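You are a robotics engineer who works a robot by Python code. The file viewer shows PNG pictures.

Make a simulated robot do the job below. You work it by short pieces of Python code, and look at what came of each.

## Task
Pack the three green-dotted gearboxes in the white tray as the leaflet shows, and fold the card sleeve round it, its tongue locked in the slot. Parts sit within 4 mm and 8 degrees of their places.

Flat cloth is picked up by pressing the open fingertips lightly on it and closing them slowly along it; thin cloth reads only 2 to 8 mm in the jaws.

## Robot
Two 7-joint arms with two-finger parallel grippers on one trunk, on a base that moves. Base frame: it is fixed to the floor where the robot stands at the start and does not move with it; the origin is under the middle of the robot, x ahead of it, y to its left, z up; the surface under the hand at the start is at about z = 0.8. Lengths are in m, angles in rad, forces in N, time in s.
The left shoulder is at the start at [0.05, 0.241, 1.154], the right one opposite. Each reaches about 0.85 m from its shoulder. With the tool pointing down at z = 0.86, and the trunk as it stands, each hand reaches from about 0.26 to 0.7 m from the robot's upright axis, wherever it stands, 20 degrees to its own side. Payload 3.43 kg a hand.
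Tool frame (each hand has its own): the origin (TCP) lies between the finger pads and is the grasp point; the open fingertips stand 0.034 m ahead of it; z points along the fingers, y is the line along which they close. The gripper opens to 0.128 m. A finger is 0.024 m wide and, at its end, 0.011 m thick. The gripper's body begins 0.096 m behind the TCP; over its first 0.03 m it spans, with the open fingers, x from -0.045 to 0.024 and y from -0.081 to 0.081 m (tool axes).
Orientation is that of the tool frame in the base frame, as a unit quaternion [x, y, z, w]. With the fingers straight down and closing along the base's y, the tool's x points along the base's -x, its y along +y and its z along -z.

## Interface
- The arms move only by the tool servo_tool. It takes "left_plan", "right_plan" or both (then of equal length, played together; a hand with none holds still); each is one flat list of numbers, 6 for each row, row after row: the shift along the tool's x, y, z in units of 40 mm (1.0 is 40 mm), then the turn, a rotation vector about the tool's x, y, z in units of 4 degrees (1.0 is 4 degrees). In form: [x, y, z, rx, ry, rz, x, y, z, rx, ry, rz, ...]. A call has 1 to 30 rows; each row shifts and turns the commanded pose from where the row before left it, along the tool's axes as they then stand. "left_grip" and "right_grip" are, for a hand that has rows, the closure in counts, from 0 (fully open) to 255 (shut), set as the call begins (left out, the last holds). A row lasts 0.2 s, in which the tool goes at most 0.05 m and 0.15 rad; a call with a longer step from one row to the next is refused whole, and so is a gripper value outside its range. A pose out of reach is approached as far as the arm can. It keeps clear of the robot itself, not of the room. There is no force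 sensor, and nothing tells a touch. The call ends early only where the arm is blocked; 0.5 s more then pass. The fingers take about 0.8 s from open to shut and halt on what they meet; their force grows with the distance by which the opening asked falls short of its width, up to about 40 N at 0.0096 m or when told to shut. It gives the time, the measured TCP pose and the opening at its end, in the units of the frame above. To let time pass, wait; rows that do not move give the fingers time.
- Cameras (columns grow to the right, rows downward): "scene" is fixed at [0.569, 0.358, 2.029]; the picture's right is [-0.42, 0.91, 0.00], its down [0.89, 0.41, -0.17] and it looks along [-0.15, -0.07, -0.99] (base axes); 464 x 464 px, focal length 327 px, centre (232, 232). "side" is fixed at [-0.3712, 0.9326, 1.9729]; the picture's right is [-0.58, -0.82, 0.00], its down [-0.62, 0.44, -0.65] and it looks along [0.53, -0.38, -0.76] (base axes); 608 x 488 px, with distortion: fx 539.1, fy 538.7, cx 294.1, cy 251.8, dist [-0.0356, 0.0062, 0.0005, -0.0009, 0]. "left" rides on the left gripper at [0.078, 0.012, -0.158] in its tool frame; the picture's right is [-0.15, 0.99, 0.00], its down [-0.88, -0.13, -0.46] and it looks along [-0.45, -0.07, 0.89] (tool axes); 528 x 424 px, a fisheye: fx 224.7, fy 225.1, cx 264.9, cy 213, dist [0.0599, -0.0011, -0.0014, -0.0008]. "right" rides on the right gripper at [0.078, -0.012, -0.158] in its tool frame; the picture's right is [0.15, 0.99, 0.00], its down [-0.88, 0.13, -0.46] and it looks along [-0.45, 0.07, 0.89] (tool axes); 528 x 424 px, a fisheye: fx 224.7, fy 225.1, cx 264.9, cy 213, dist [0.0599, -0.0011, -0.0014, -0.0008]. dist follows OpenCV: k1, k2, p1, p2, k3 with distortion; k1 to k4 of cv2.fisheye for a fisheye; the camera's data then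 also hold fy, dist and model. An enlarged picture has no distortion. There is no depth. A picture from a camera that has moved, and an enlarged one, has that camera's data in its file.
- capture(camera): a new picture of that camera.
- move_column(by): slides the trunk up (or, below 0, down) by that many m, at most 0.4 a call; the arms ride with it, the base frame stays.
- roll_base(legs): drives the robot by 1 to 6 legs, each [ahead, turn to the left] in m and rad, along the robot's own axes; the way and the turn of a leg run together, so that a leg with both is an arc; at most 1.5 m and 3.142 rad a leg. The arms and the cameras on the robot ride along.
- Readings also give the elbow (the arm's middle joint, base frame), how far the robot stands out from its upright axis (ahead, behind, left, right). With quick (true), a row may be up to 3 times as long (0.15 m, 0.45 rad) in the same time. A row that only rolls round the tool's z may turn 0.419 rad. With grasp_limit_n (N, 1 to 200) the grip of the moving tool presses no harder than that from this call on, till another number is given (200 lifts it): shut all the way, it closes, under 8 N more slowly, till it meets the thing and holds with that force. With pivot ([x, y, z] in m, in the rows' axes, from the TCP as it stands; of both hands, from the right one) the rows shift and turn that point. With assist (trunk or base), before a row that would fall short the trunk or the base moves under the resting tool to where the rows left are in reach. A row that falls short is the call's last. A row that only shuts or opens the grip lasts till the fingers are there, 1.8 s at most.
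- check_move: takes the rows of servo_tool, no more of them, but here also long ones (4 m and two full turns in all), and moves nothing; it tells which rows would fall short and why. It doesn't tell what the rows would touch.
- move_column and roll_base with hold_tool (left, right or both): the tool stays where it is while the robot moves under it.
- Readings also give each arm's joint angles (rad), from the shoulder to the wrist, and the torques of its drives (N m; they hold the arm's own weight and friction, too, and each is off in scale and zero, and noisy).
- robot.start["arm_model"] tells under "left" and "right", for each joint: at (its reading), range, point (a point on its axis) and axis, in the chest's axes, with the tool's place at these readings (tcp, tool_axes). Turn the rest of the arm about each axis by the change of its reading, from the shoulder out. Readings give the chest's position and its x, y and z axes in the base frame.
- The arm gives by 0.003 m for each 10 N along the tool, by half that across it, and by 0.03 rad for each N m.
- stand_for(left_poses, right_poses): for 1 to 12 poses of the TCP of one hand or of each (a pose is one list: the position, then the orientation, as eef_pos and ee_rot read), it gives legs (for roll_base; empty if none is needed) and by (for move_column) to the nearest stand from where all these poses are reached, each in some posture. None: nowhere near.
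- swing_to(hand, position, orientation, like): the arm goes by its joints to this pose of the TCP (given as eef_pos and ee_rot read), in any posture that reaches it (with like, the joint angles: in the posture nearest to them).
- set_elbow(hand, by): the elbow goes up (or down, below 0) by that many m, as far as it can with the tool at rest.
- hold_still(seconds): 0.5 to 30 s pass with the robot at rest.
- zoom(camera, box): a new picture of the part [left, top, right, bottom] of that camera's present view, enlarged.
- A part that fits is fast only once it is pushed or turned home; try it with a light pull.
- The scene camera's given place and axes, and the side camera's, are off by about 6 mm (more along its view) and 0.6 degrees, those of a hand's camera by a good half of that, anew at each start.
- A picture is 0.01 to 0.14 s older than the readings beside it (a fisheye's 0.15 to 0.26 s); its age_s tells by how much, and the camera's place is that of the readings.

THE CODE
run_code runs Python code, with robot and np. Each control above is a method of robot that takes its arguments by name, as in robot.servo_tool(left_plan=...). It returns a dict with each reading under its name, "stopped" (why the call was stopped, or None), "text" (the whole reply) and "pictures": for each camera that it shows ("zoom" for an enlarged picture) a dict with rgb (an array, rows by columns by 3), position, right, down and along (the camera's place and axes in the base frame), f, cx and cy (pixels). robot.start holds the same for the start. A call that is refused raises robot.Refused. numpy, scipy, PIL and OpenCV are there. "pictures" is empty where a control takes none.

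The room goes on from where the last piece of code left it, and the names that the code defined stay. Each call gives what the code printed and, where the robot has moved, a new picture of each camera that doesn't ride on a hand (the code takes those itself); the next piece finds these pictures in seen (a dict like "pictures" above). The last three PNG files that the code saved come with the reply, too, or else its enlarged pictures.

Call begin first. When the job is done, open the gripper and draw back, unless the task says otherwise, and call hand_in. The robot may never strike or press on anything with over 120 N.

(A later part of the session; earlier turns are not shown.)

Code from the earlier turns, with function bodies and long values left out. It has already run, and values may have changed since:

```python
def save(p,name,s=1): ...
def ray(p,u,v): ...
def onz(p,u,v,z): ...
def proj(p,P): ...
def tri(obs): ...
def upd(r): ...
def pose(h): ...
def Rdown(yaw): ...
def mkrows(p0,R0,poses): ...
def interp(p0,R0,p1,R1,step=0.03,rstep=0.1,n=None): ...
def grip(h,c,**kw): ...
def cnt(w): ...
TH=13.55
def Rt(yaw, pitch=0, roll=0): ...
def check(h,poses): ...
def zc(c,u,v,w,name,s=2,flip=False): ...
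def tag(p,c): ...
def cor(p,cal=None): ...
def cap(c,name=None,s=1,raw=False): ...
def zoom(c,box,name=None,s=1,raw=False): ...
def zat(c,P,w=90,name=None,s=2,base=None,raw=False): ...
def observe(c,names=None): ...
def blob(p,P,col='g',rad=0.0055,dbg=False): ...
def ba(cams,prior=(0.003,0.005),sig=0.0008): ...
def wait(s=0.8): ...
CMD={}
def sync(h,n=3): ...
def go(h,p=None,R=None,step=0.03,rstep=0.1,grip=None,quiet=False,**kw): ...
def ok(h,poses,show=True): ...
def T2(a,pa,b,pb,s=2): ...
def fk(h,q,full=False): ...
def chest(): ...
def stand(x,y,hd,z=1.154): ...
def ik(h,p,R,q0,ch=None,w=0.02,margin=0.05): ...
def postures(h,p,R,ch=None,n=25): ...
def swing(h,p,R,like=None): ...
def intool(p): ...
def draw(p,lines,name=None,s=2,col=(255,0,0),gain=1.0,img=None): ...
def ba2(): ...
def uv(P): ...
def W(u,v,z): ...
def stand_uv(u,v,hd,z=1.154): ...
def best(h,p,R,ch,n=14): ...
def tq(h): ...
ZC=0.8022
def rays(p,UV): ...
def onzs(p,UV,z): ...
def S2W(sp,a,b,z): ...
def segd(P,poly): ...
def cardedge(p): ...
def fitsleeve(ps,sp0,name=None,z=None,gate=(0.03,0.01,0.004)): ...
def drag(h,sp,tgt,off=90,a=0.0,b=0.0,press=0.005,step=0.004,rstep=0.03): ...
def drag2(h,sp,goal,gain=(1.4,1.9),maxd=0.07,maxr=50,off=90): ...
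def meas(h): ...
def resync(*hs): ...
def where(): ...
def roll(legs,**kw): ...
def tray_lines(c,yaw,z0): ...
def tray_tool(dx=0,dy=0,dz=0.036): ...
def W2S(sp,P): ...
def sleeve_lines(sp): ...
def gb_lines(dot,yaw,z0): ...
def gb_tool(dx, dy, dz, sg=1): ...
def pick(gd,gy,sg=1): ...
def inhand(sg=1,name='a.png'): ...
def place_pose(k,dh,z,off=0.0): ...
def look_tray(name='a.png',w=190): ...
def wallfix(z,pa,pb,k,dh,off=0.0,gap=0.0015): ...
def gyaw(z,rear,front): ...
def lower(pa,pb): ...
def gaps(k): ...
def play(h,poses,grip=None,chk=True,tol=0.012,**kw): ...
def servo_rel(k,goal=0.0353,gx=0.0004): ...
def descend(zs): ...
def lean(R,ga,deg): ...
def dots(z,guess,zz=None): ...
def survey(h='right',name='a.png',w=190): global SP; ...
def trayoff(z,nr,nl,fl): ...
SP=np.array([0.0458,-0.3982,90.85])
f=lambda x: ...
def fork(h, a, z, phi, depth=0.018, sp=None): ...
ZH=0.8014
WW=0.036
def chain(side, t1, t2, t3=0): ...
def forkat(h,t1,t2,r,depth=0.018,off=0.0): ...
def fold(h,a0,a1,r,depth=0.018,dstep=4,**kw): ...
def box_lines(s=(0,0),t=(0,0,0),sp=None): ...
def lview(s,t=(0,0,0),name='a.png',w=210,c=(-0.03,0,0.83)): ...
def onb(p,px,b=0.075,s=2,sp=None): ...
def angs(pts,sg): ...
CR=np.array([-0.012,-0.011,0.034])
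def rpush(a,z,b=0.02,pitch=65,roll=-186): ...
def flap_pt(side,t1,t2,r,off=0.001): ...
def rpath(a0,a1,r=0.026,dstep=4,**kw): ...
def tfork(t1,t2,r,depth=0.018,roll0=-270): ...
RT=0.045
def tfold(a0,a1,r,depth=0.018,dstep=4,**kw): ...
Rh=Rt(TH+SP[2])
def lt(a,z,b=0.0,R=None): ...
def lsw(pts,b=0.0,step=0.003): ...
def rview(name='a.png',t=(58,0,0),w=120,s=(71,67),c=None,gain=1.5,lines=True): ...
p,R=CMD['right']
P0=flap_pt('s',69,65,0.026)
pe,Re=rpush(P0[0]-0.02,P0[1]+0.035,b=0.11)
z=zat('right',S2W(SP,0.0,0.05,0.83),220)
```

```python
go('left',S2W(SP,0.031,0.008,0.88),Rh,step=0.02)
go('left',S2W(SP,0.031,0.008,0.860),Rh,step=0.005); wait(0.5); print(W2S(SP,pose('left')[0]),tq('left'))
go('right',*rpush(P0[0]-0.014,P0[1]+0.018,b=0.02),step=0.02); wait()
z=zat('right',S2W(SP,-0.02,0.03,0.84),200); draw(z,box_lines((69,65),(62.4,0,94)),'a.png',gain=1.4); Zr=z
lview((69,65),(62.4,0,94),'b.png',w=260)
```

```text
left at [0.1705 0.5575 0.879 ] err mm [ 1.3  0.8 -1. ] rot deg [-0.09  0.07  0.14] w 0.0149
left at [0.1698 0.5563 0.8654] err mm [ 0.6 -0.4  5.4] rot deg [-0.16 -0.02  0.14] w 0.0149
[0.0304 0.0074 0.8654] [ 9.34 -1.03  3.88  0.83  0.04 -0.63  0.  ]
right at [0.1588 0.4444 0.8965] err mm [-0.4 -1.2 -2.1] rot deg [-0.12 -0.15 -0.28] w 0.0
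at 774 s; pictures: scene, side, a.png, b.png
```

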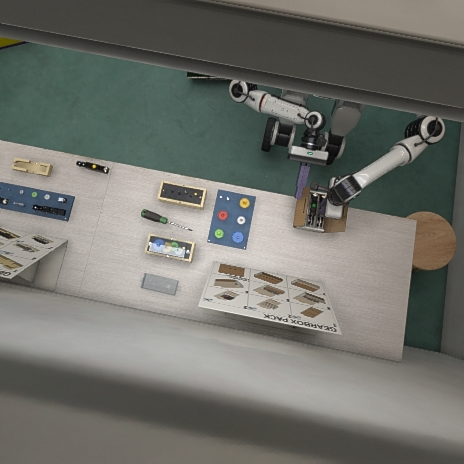

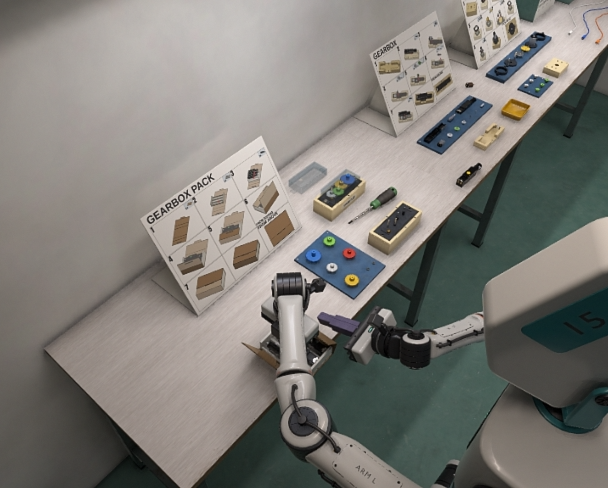

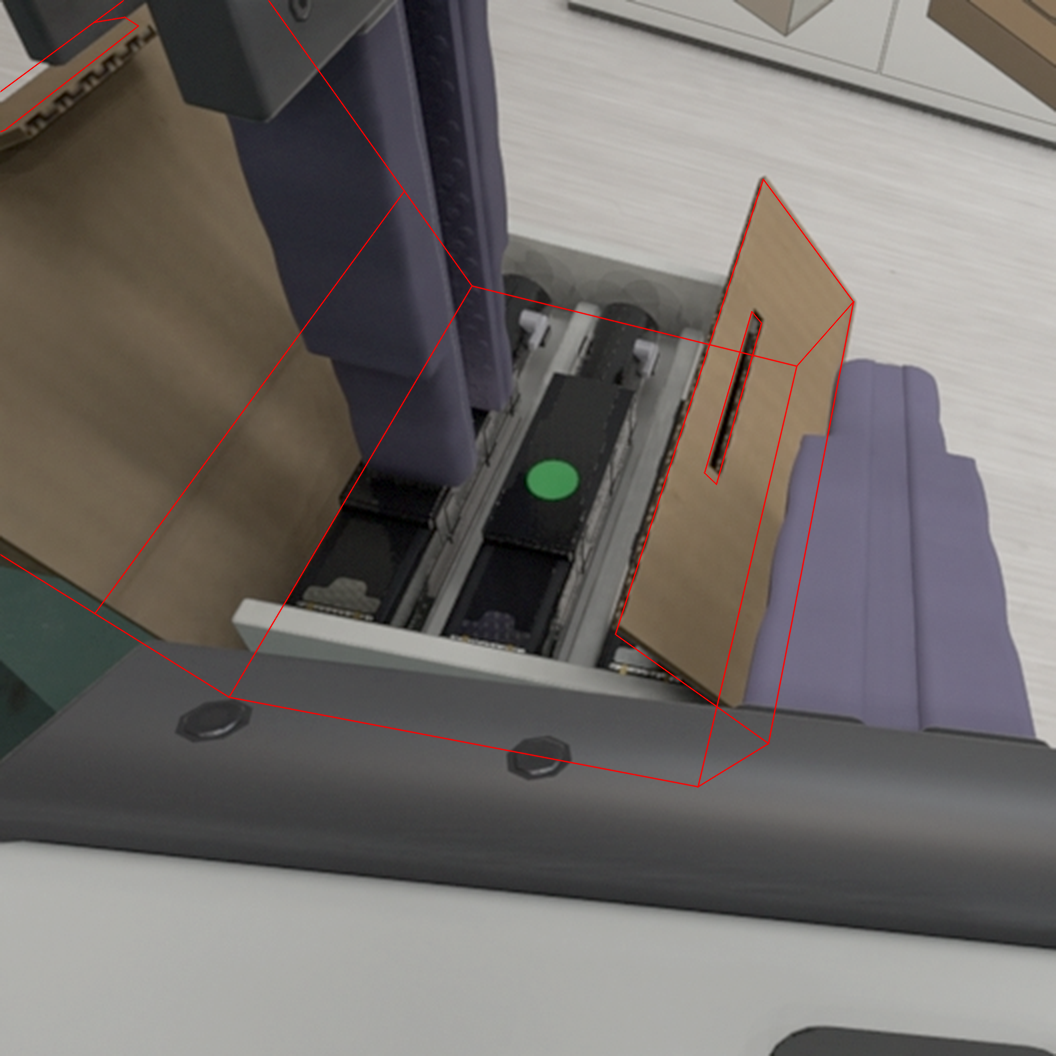

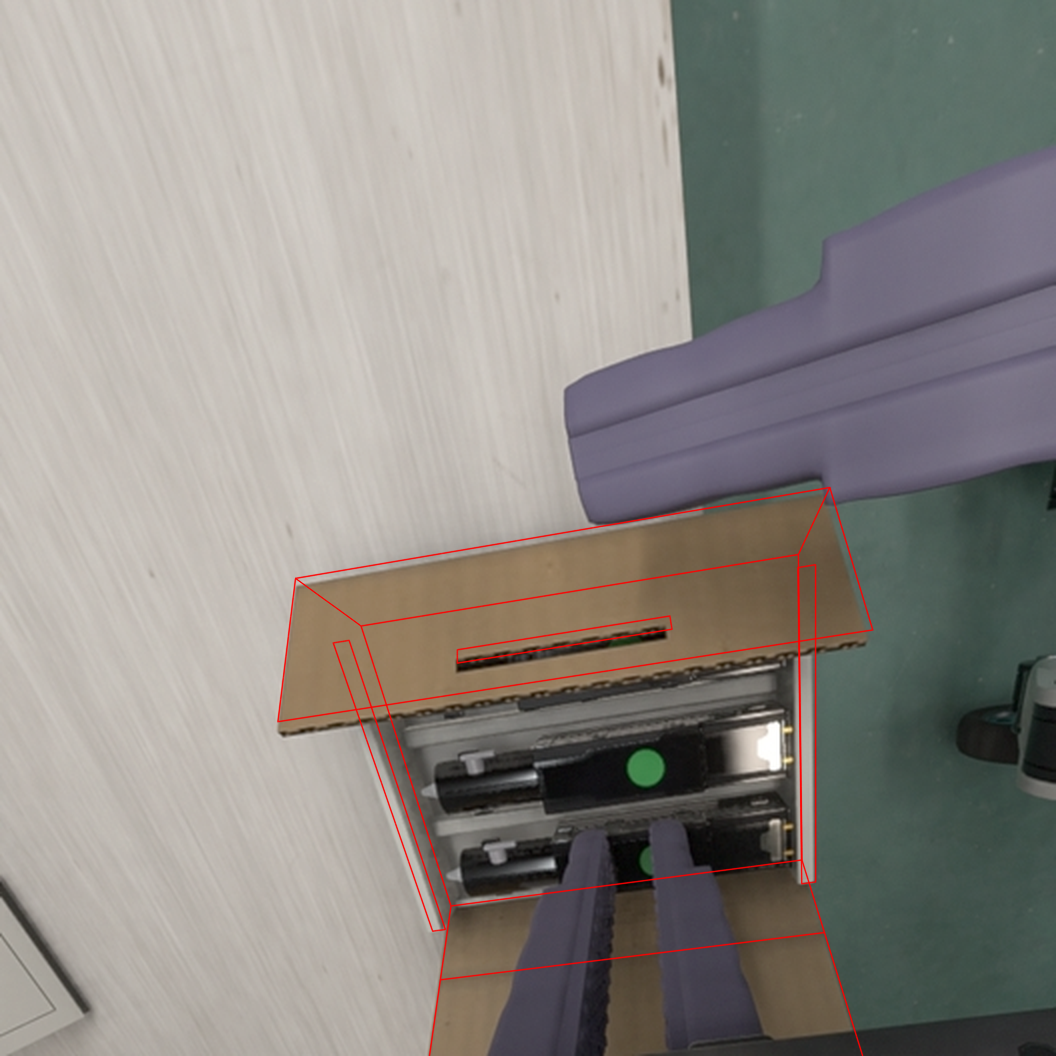

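```python
RS=0.023
P1=flap_pt('s',70,66,RS)
go('right',*rpush(P1[0],P1[1]+0.001),step=0.005)
rpath((70,66),(88,84),r=RS)
z=zat('right',S2W(SP,-0.02,0.03,0.84),170); draw(z,box_lines((88,84),(62.4,0,94)),'a.png',gain=1.4); Zr=z
Zl=lview((88,84),(62.4,0,94),'b.png',w=220)
print(flap_pt('s',88,84,RS),W2S(SP,pose('right')[0]+pose('right')[1].apply(CR)))
```

```text
right at [0.1561 0.4586 0.8773] err mm [ 0.2  0.3 -1.9] rot deg [-0.12 -0.15 -0.28] w 0.0
err [-0.6  1.8 -2.1]
[-0.0334  0.8416] [-0.0318  0.0204  0.8396]
at 777 s; pictures: scene, side, a.png, b.png
```

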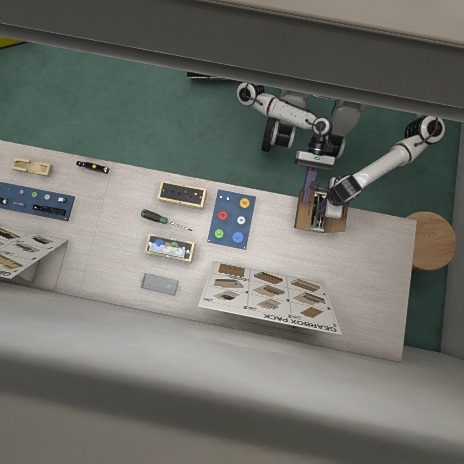

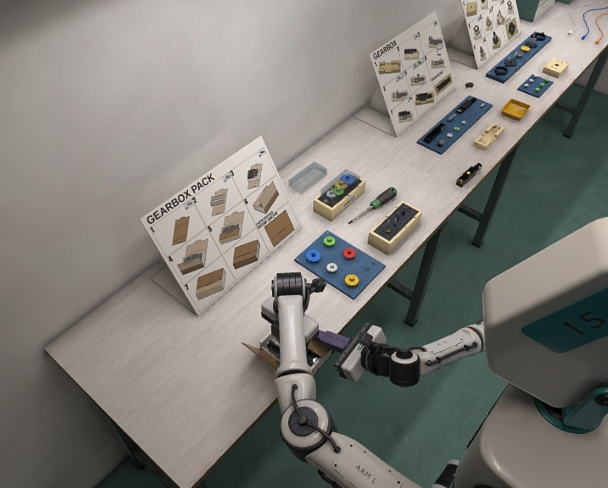

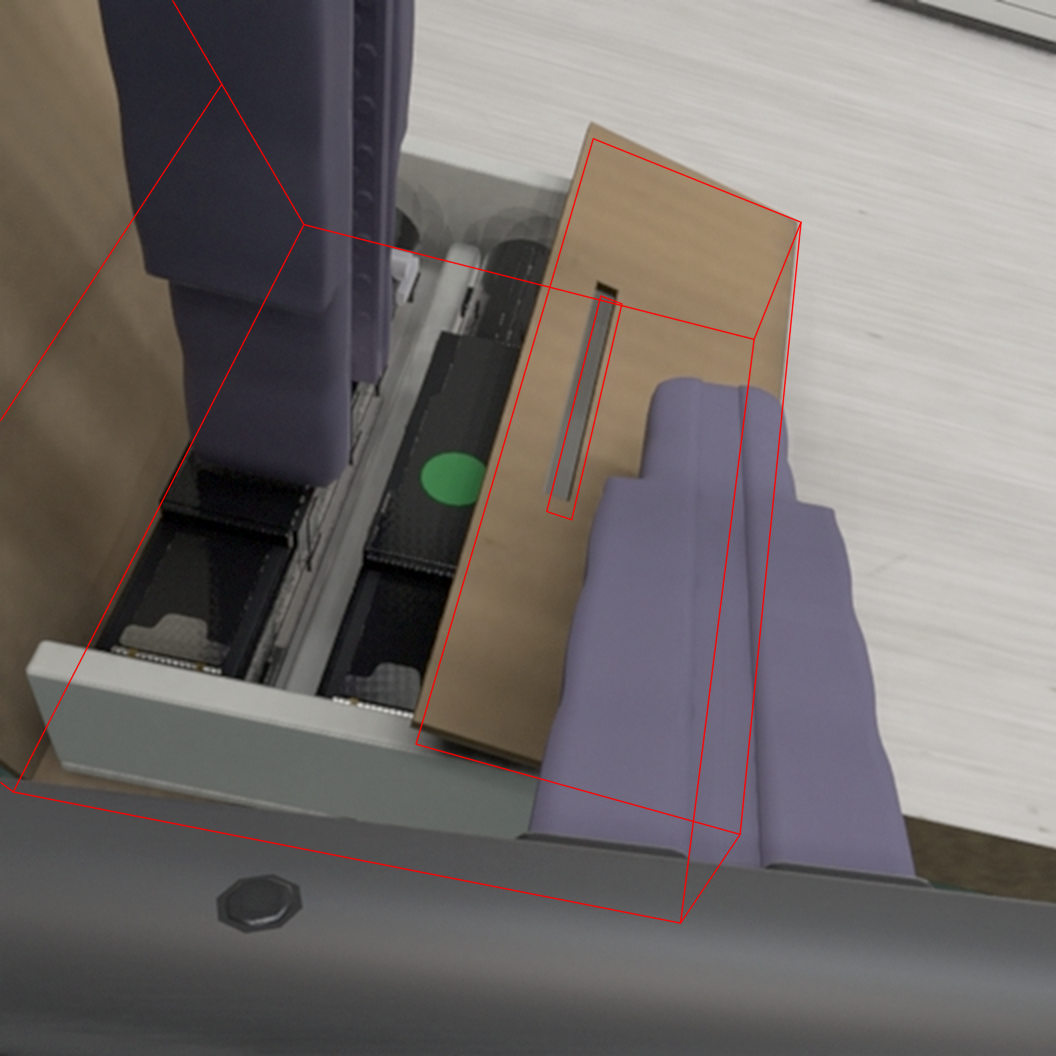

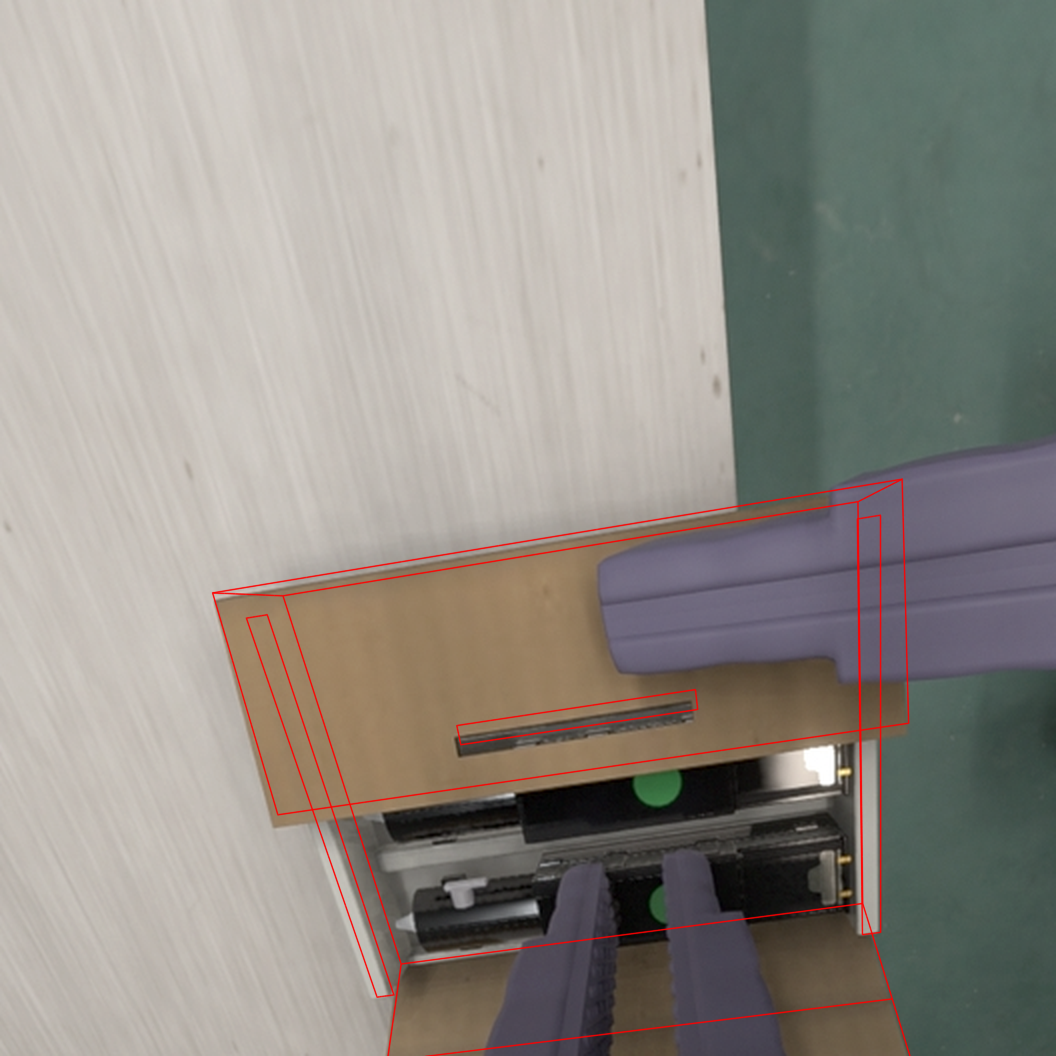

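```python
go('right',*rpush(-0.0335,0.833),step=0.003); wait()
z=zat('right',S2W(SP,-0.02,0.03,0.84),150); draw(z,box_lines((90,94),(62.4,0,94)),'a.png',gain=1.4); Zr=z
Zl=lview((90,94),(62.4,0,94),'b.png',w=200)
print(W2S(SP,pose('right')[0]+pose('right')[1].apply(CR)),tq('right'),WW,ZH)
```

```text
right at [0.1493 0.4774 0.8616] err mm [-2.2  1.9  2.4] rot deg [ 0.34 -0.64  0.  ] w 0.0
[-0.0313  0.0214  0.8356] [ 5.79 -1.26  3.93  1.26  0.62 -0.29  0.02] 0.036 0.8014
at 779 s; pictures: scene, side, a.png, b.png
```

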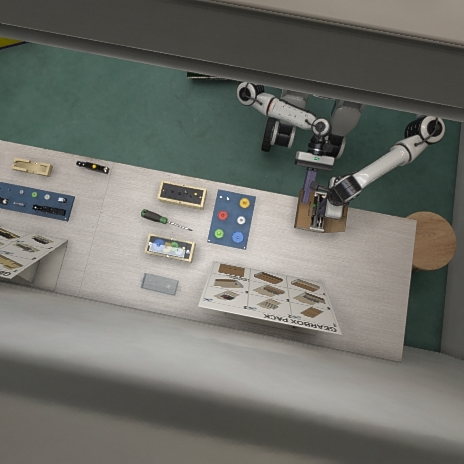

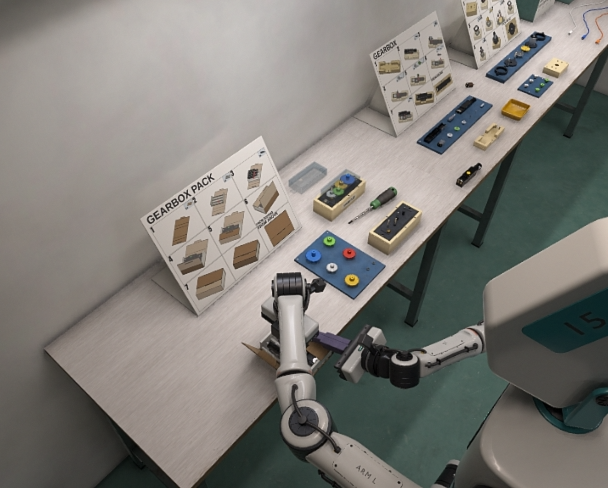

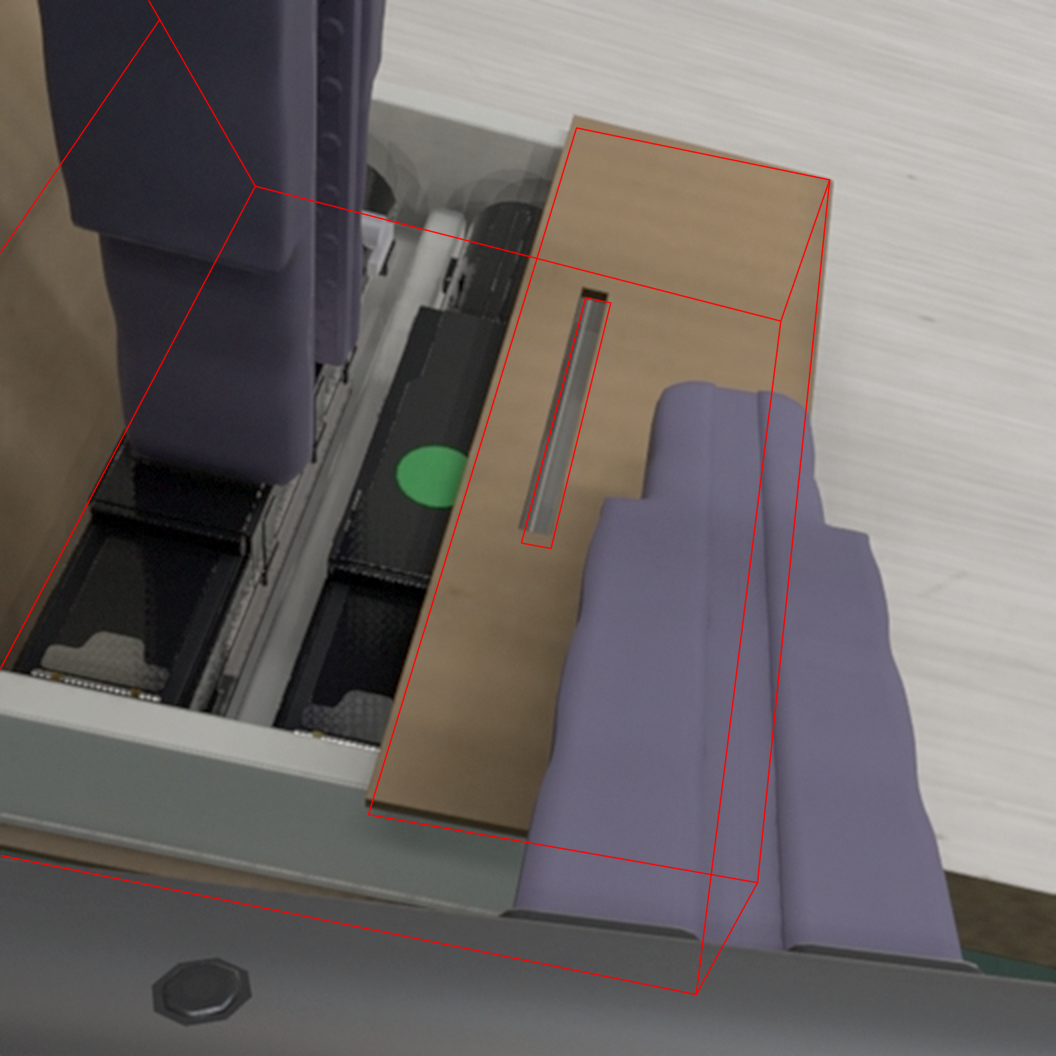

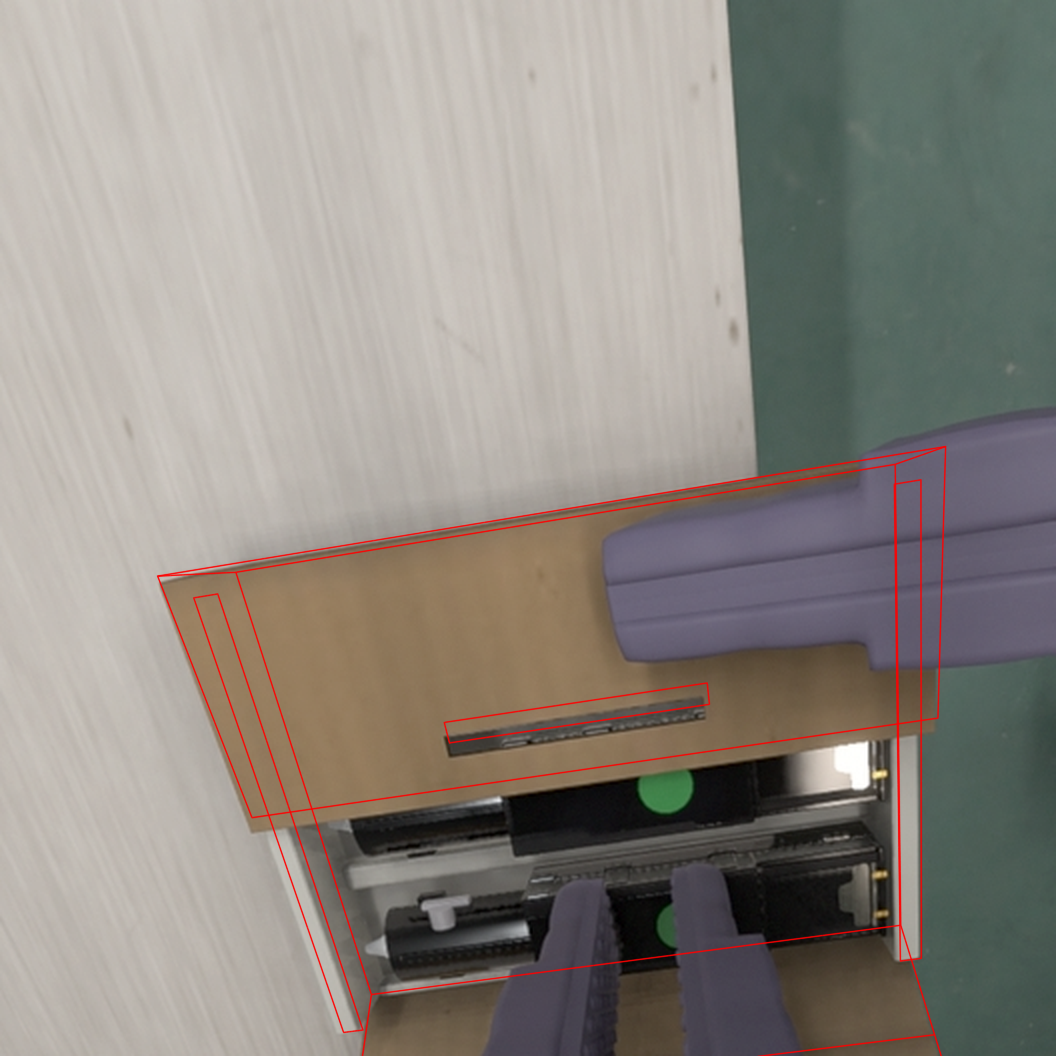

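```python
go('right',*rpush(-0.0338,0.830),step=0.003); wait(0.5)
print(W2S(SP,pose('right')[0]+pose('right')[1].apply(CR)),tq('right'))
go('left',S2W(SP,0.031,0.008,0.875),Rh,step=0.005)
go('left',S2W(SP,0.04,0.0,0.965),Rh,step=0.02)
grip('left',cnt(0.03))
Ht=chain('t',62.4,0)[2]; print(Ht)
go('left',*lt(Ht[0]+0.012,0.931),step=0.025)
go('left',*lt(Ht[0]+0.010,Ht[1]-0.012),step=0.012); wait()
z=zat('right',S2W(SP,0.03,0.03,0.86),260); draw(z,box_lines((90,94),(62.4,0,94)),'a.png',gain=1.4); Zr=z
Zl=lview((90,94),(62.4,0,94),'b.png',w=260,c=(0.04,0,0.85))
```

```text
right at [0.1493 0.4771 0.8614] err mm [-2.3  1.9  5.2] rot deg [ 0.38 -0.89  0.01] w 0.0
[-0.0314  0.0213  0.8355] [ 4.42 -0.56  2.92  0.27  1.33 -0.58  0.01]
left at [0.1699 0.5558 0.8755] err mm [ 0.7 -0.9  0.5] rot deg [-0.16 -0.02  0.14] w 0.0149
left at [0.1778 0.5662 0.9638] err mm [ 3.1 -1.2 -1.2] rot deg [-0.16 -0.02  0.14] w 0.0149
left width 0.0302
[0.1054 0.8982]
left at [0.154  0.6524 0.9646] err mm [ 1.6 -1.5 -0.4] rot deg [-0.14 -0.18  0.14] w 0.0302
left at [0.1533 0.6501 0.9188] err mm [ 0.4 -1.9 -1.4] rot deg [ 0.02 -0.16  0.14] w 0.0302
at 787 s; pictures: scene, side, a.png, b.png
```

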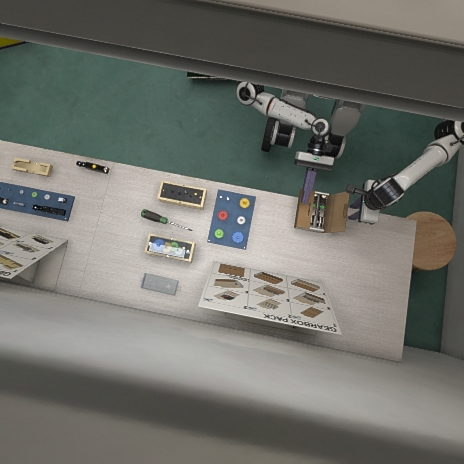

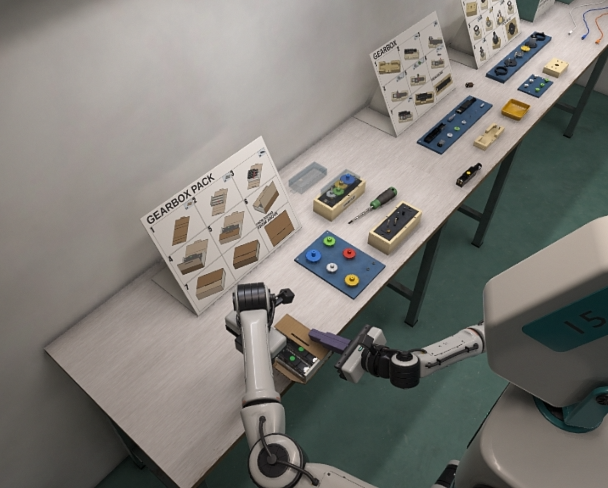

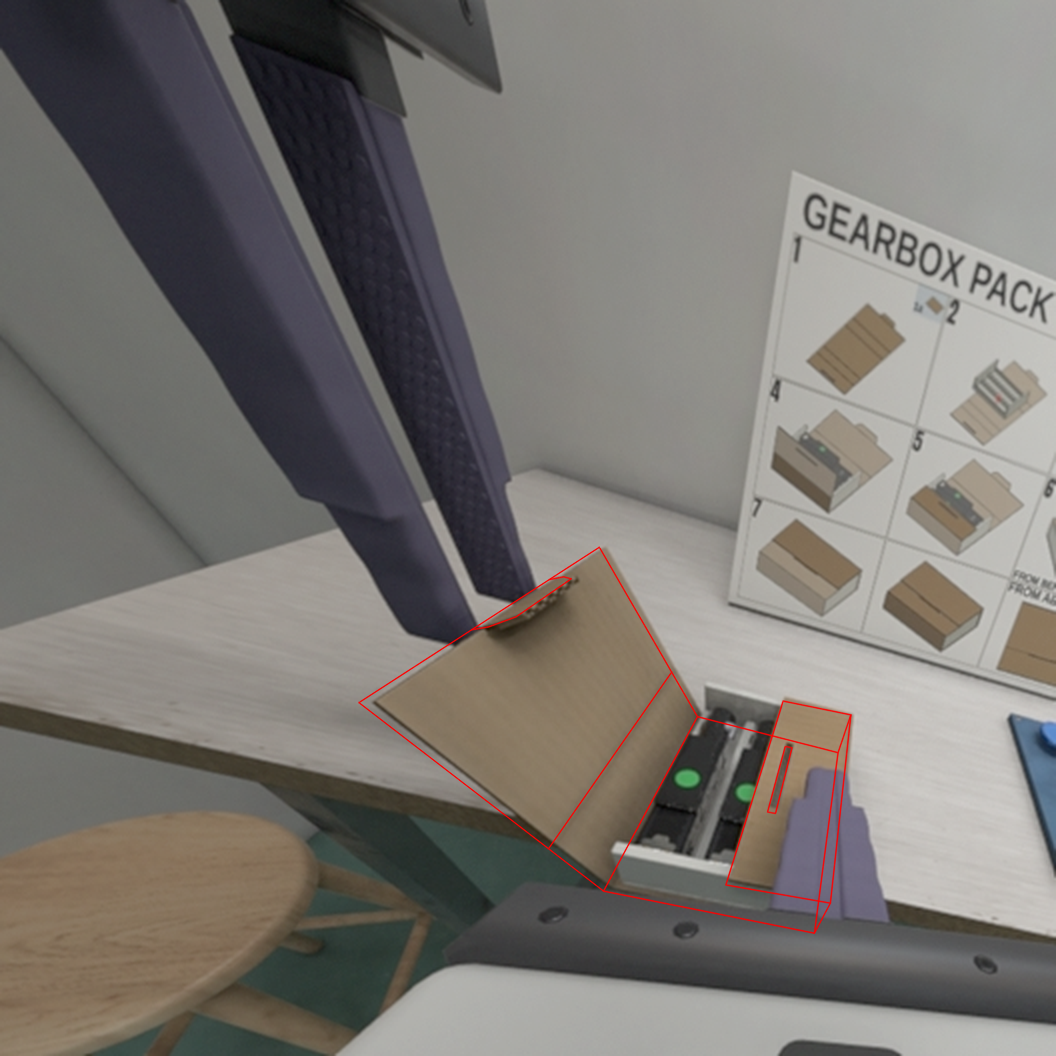

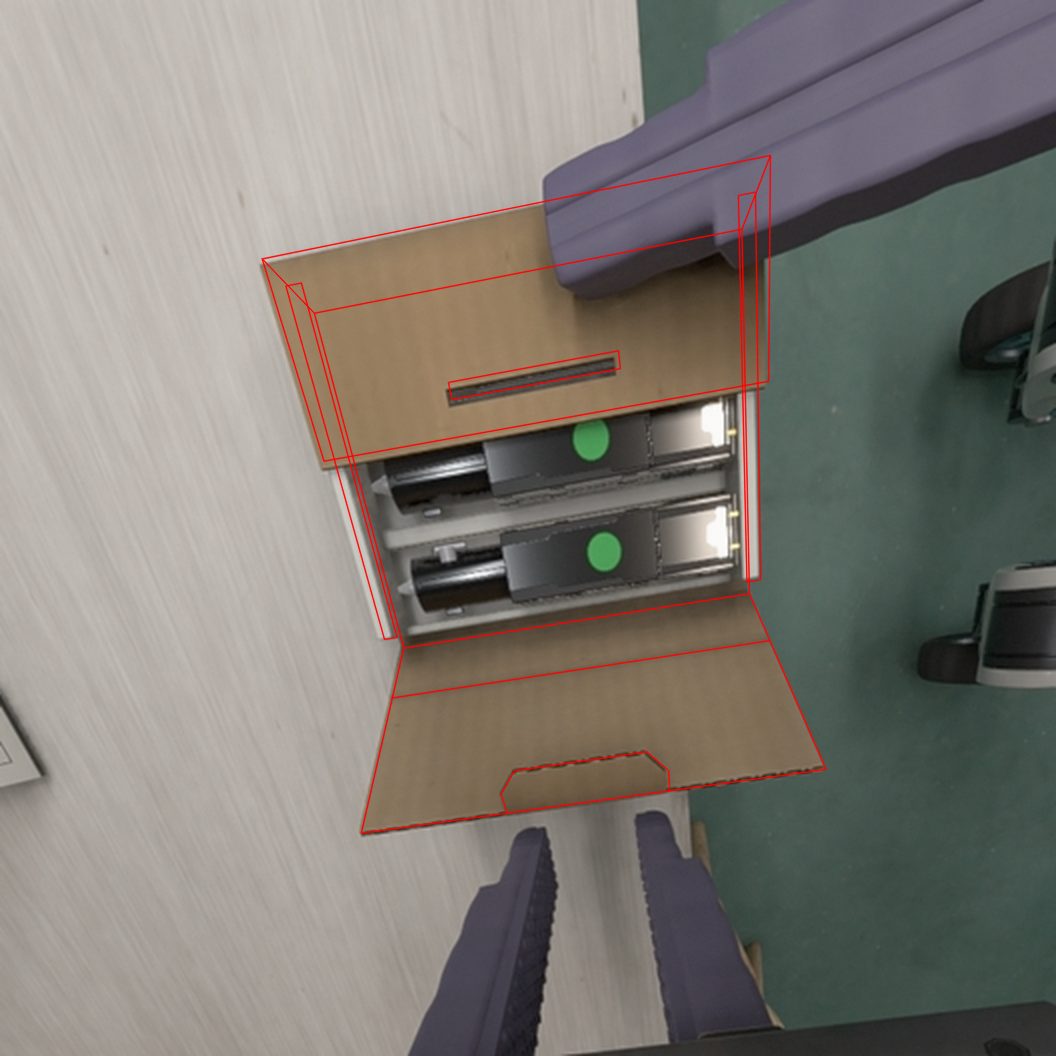

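```python
RL=0.061
def lpath(pts,b=0.0,step=0.006):
    poses=[]; p0,R0=CMD['left']
    for d in pts:
        p,R=lt(d[0],d[1],b); poses+=interp(p0,R0,p,R,step,0.1); p0,R0=p,R
    play('left',poses); wait()
    p1,R1=pose('left'); X=W2S(SP,p1+R1.apply([0.012,0,0.034])); print('cmd',np.round(np.array(pts[-1])*1e3,1),'edge',np.round(X*1e3,1),tq('left'))
def both(t,s=(90,94),w=200,c=(0.01,0.02,0.86),wl=240):
    global Zr,Zl
    Zr=zat('right',S2W(SP,*c),w); draw(Zr,box_lines(s,t),'a.png',gain=1.4)
    Zl=zat('left',S2W(SP,c[0],0,c[2]),wl); draw(Zl,box_lines(s,t)+tray_lines(S2W(SP,0,0,0),TH+SP[2]-90,ZC)[::5],'b.png',gain=1.3)
pts=[chain('t',t,0)[2]+[0.001,-0.012] for t in np.linspace(63,90,10)]
pts+=[flap_pt('t',90+4*min(1,t/10),t,RL) for t in np.linspace(3,25,7)]
lpath(pts); both((94,25,94))
```

```text
cmd [ 23.6 891.1] edge [ 22.7  -0.1 891.2] [12.58 -1.2   6.42  1.07  0.41 -0.48 -0.01]
at 792 s; pictures: scene, side, a.png, b.png
```

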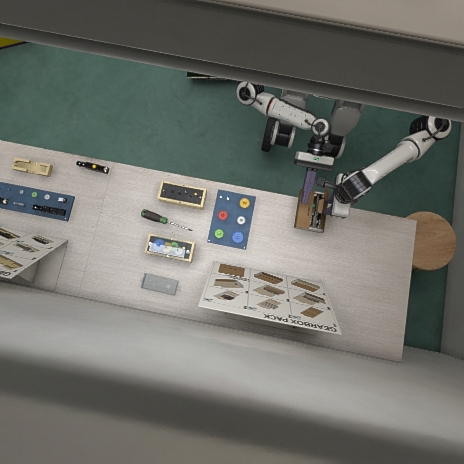

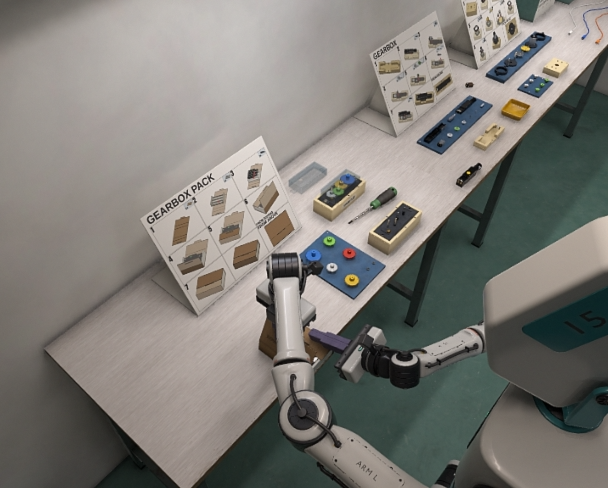

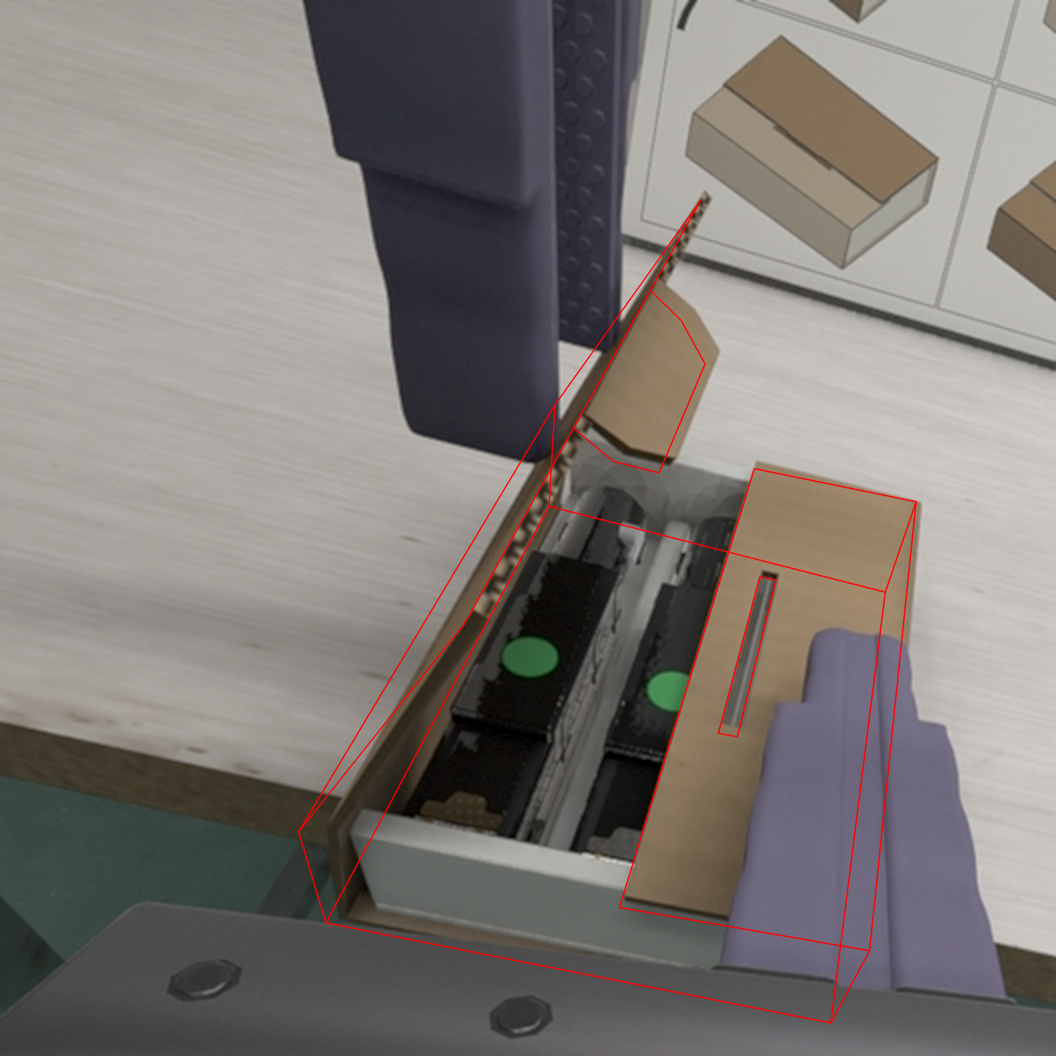

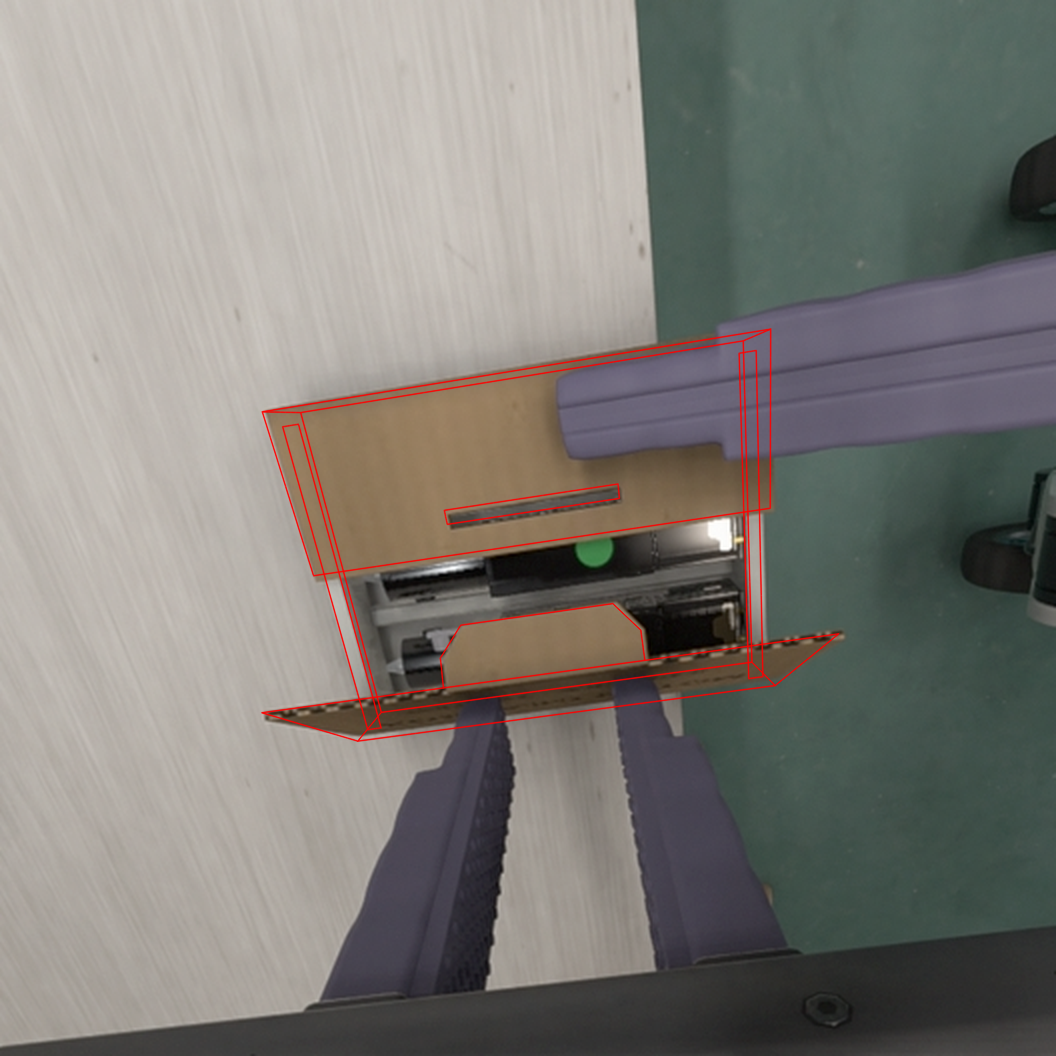

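```python
pts=[flap_pt('t',94-3*k,25+42*k,RL) for k in np.linspace(0.1,1,10)]
lpath(pts); both((91,67,94),w=150,c=(-0.005,0.02,0.85),wl=190)
print(chain('t',91,67,94))
```

```text
cmd [ -2.  861.2] edge [ -3.3  -0.3 861.3] [11.67 -0.34  4.74  1.09  0.12  0.21 -0.04]
(array([0.0548, 0.8014]), array([0.0542, 0.8374]), array([-0.0137,  0.8648]), array([-0.0186,  0.8496]))
at 796 s; pictures: scene, side, a.png, b.png
```

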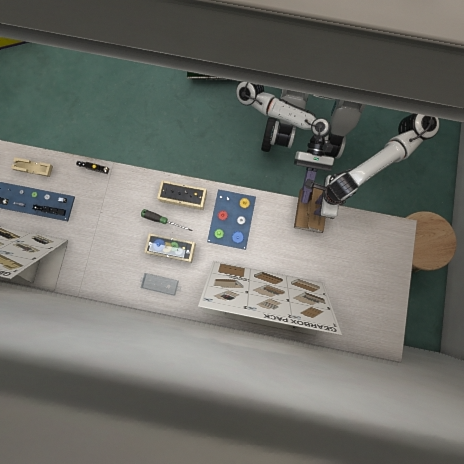

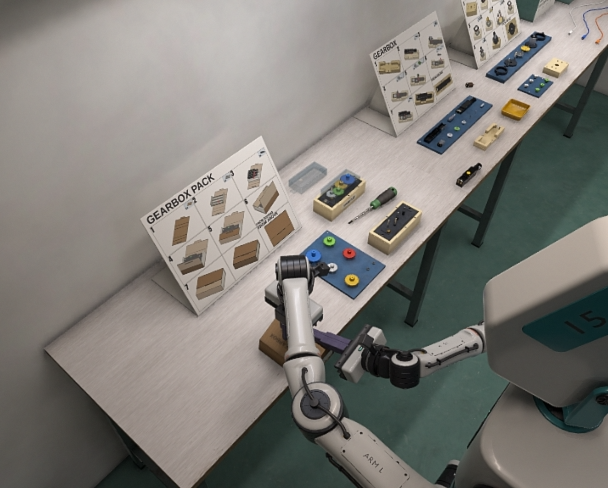

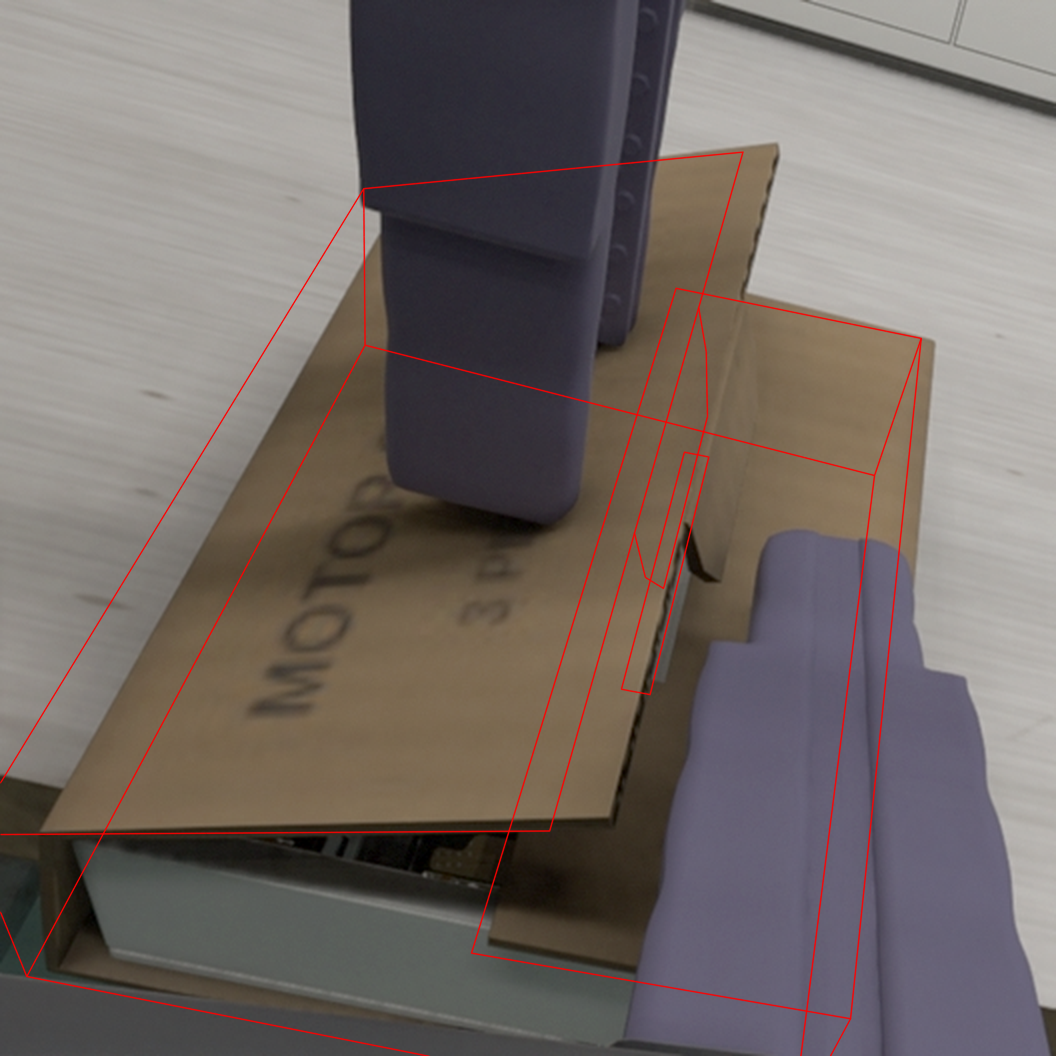

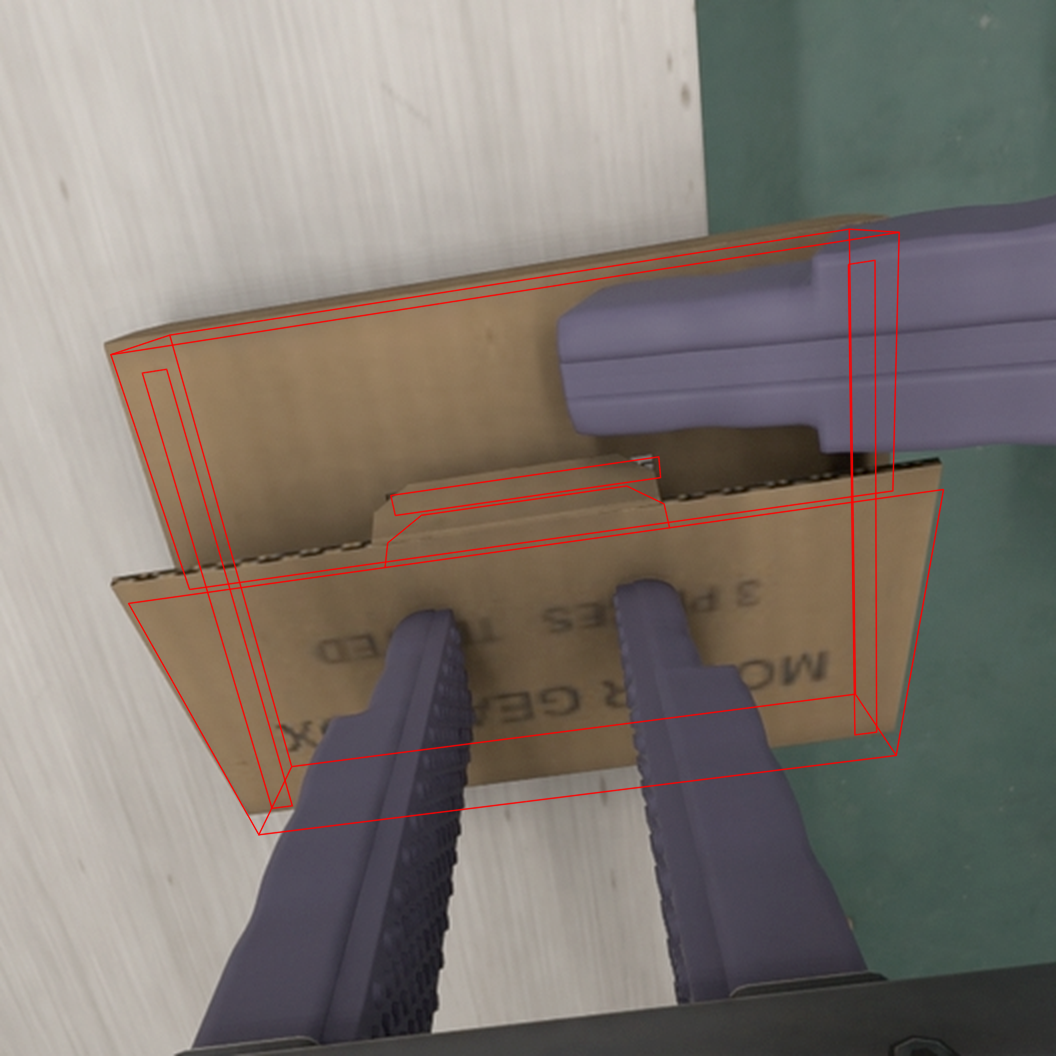

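```python
def tt(name,r,l):
    o1,d1=ray(Zr,r[0]/2,r[1]/2); o2,d2=ray(Zl,l[0]/2,l[1]/2)
    A=np.stack([d1,-d2],1); s=np.linalg.lstsq(A,o2-o1,rcond=None)[0]; X1=o1+s[0]*d1; X2=o2+s[1]*d2
    print(name,np.round(W2S(SP,(X1+X2)/2)*1e3,1),'miss',np.round((W2S(SP,X1)-W2S(SP,X2))*1e3,1))
tt('H5 near',(612,822),(939,462)); tt('H5 far',(778,148),(113,582)); tt('tip near',(718,580),(615,455)); tt('slot near outer',(667,683),(652,456)); tt('H4 near',(42,830),(897,728)); tt('H2 far',(934,343),(105,343))
for n,px,b in [('H3',(55,972),.075),('H4',(45,832),.075),('H5',(612,822),.075),('slotflap end',(489,942),.075),('tray low',(112,955),.072),('tray top',(76,842),.072),('slot outer',(667,683),.0277),('tip',(712,580),.02),('root',(685,527),.0262)]: print(n,np.round(onb(Zr,px,b)*1e3,1))
print(W2S(SP,pose('right')[0]+pose('right')[1].apply(CR)),tq('right'))
```

```text
H5 near [-19.7  73.4 867. ] miss [-0.8  0.2 -0.2]
H5 far [-19.2 -75.2 867.4] miss [-0.8  0.1 -0.3]
tip near [-25.6  18.4 852.4] miss [-0.6  0.1 -0.1]
slot near outer [-21.5  26.3 837.1] miss [-1.2  0.3 -0.2]
H4 near [ 45.4  74.2 840.6] miss [-0.  0. -0.]
H2 far [-57.3 -75.6 836.8] miss [-0.6  0.1 -0.1]
H3 [ 50.4 804.6]
H4 [ 44.5 841.8]
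H5 [-20.2 869.1]
slotflap end [ -8.2 837.7]
tray low [ 43.6 807. ]
tray top [ 43.3 835.6]
slot outer [-22.1 838.4]
tip [-25.1 853.6]
root [-20.  868.1]
[-0.0312  0.0189  0.8352] [ 3.55 -1.25  2.94 -0.05  1.54 -0.39  0.06]
at 796 s; pictures: none, as the robot has not moved
```

```python
lpath([(-0.0015,0.858),(-0.0005,0.855),(0.0005,0.8525)],step=0.003); both((91,75,94),w=110,c=(-0.015,0.03,0.842),wl=130)
```

```text
cmd [  0.5 852.5] edge [ -0.4  -1.5 854.3] [12.1  -0.02  4.53  0.94 -0.11  0.17 -0.03]
at 798 s; pictures: scene, side, a.png, b.png
```

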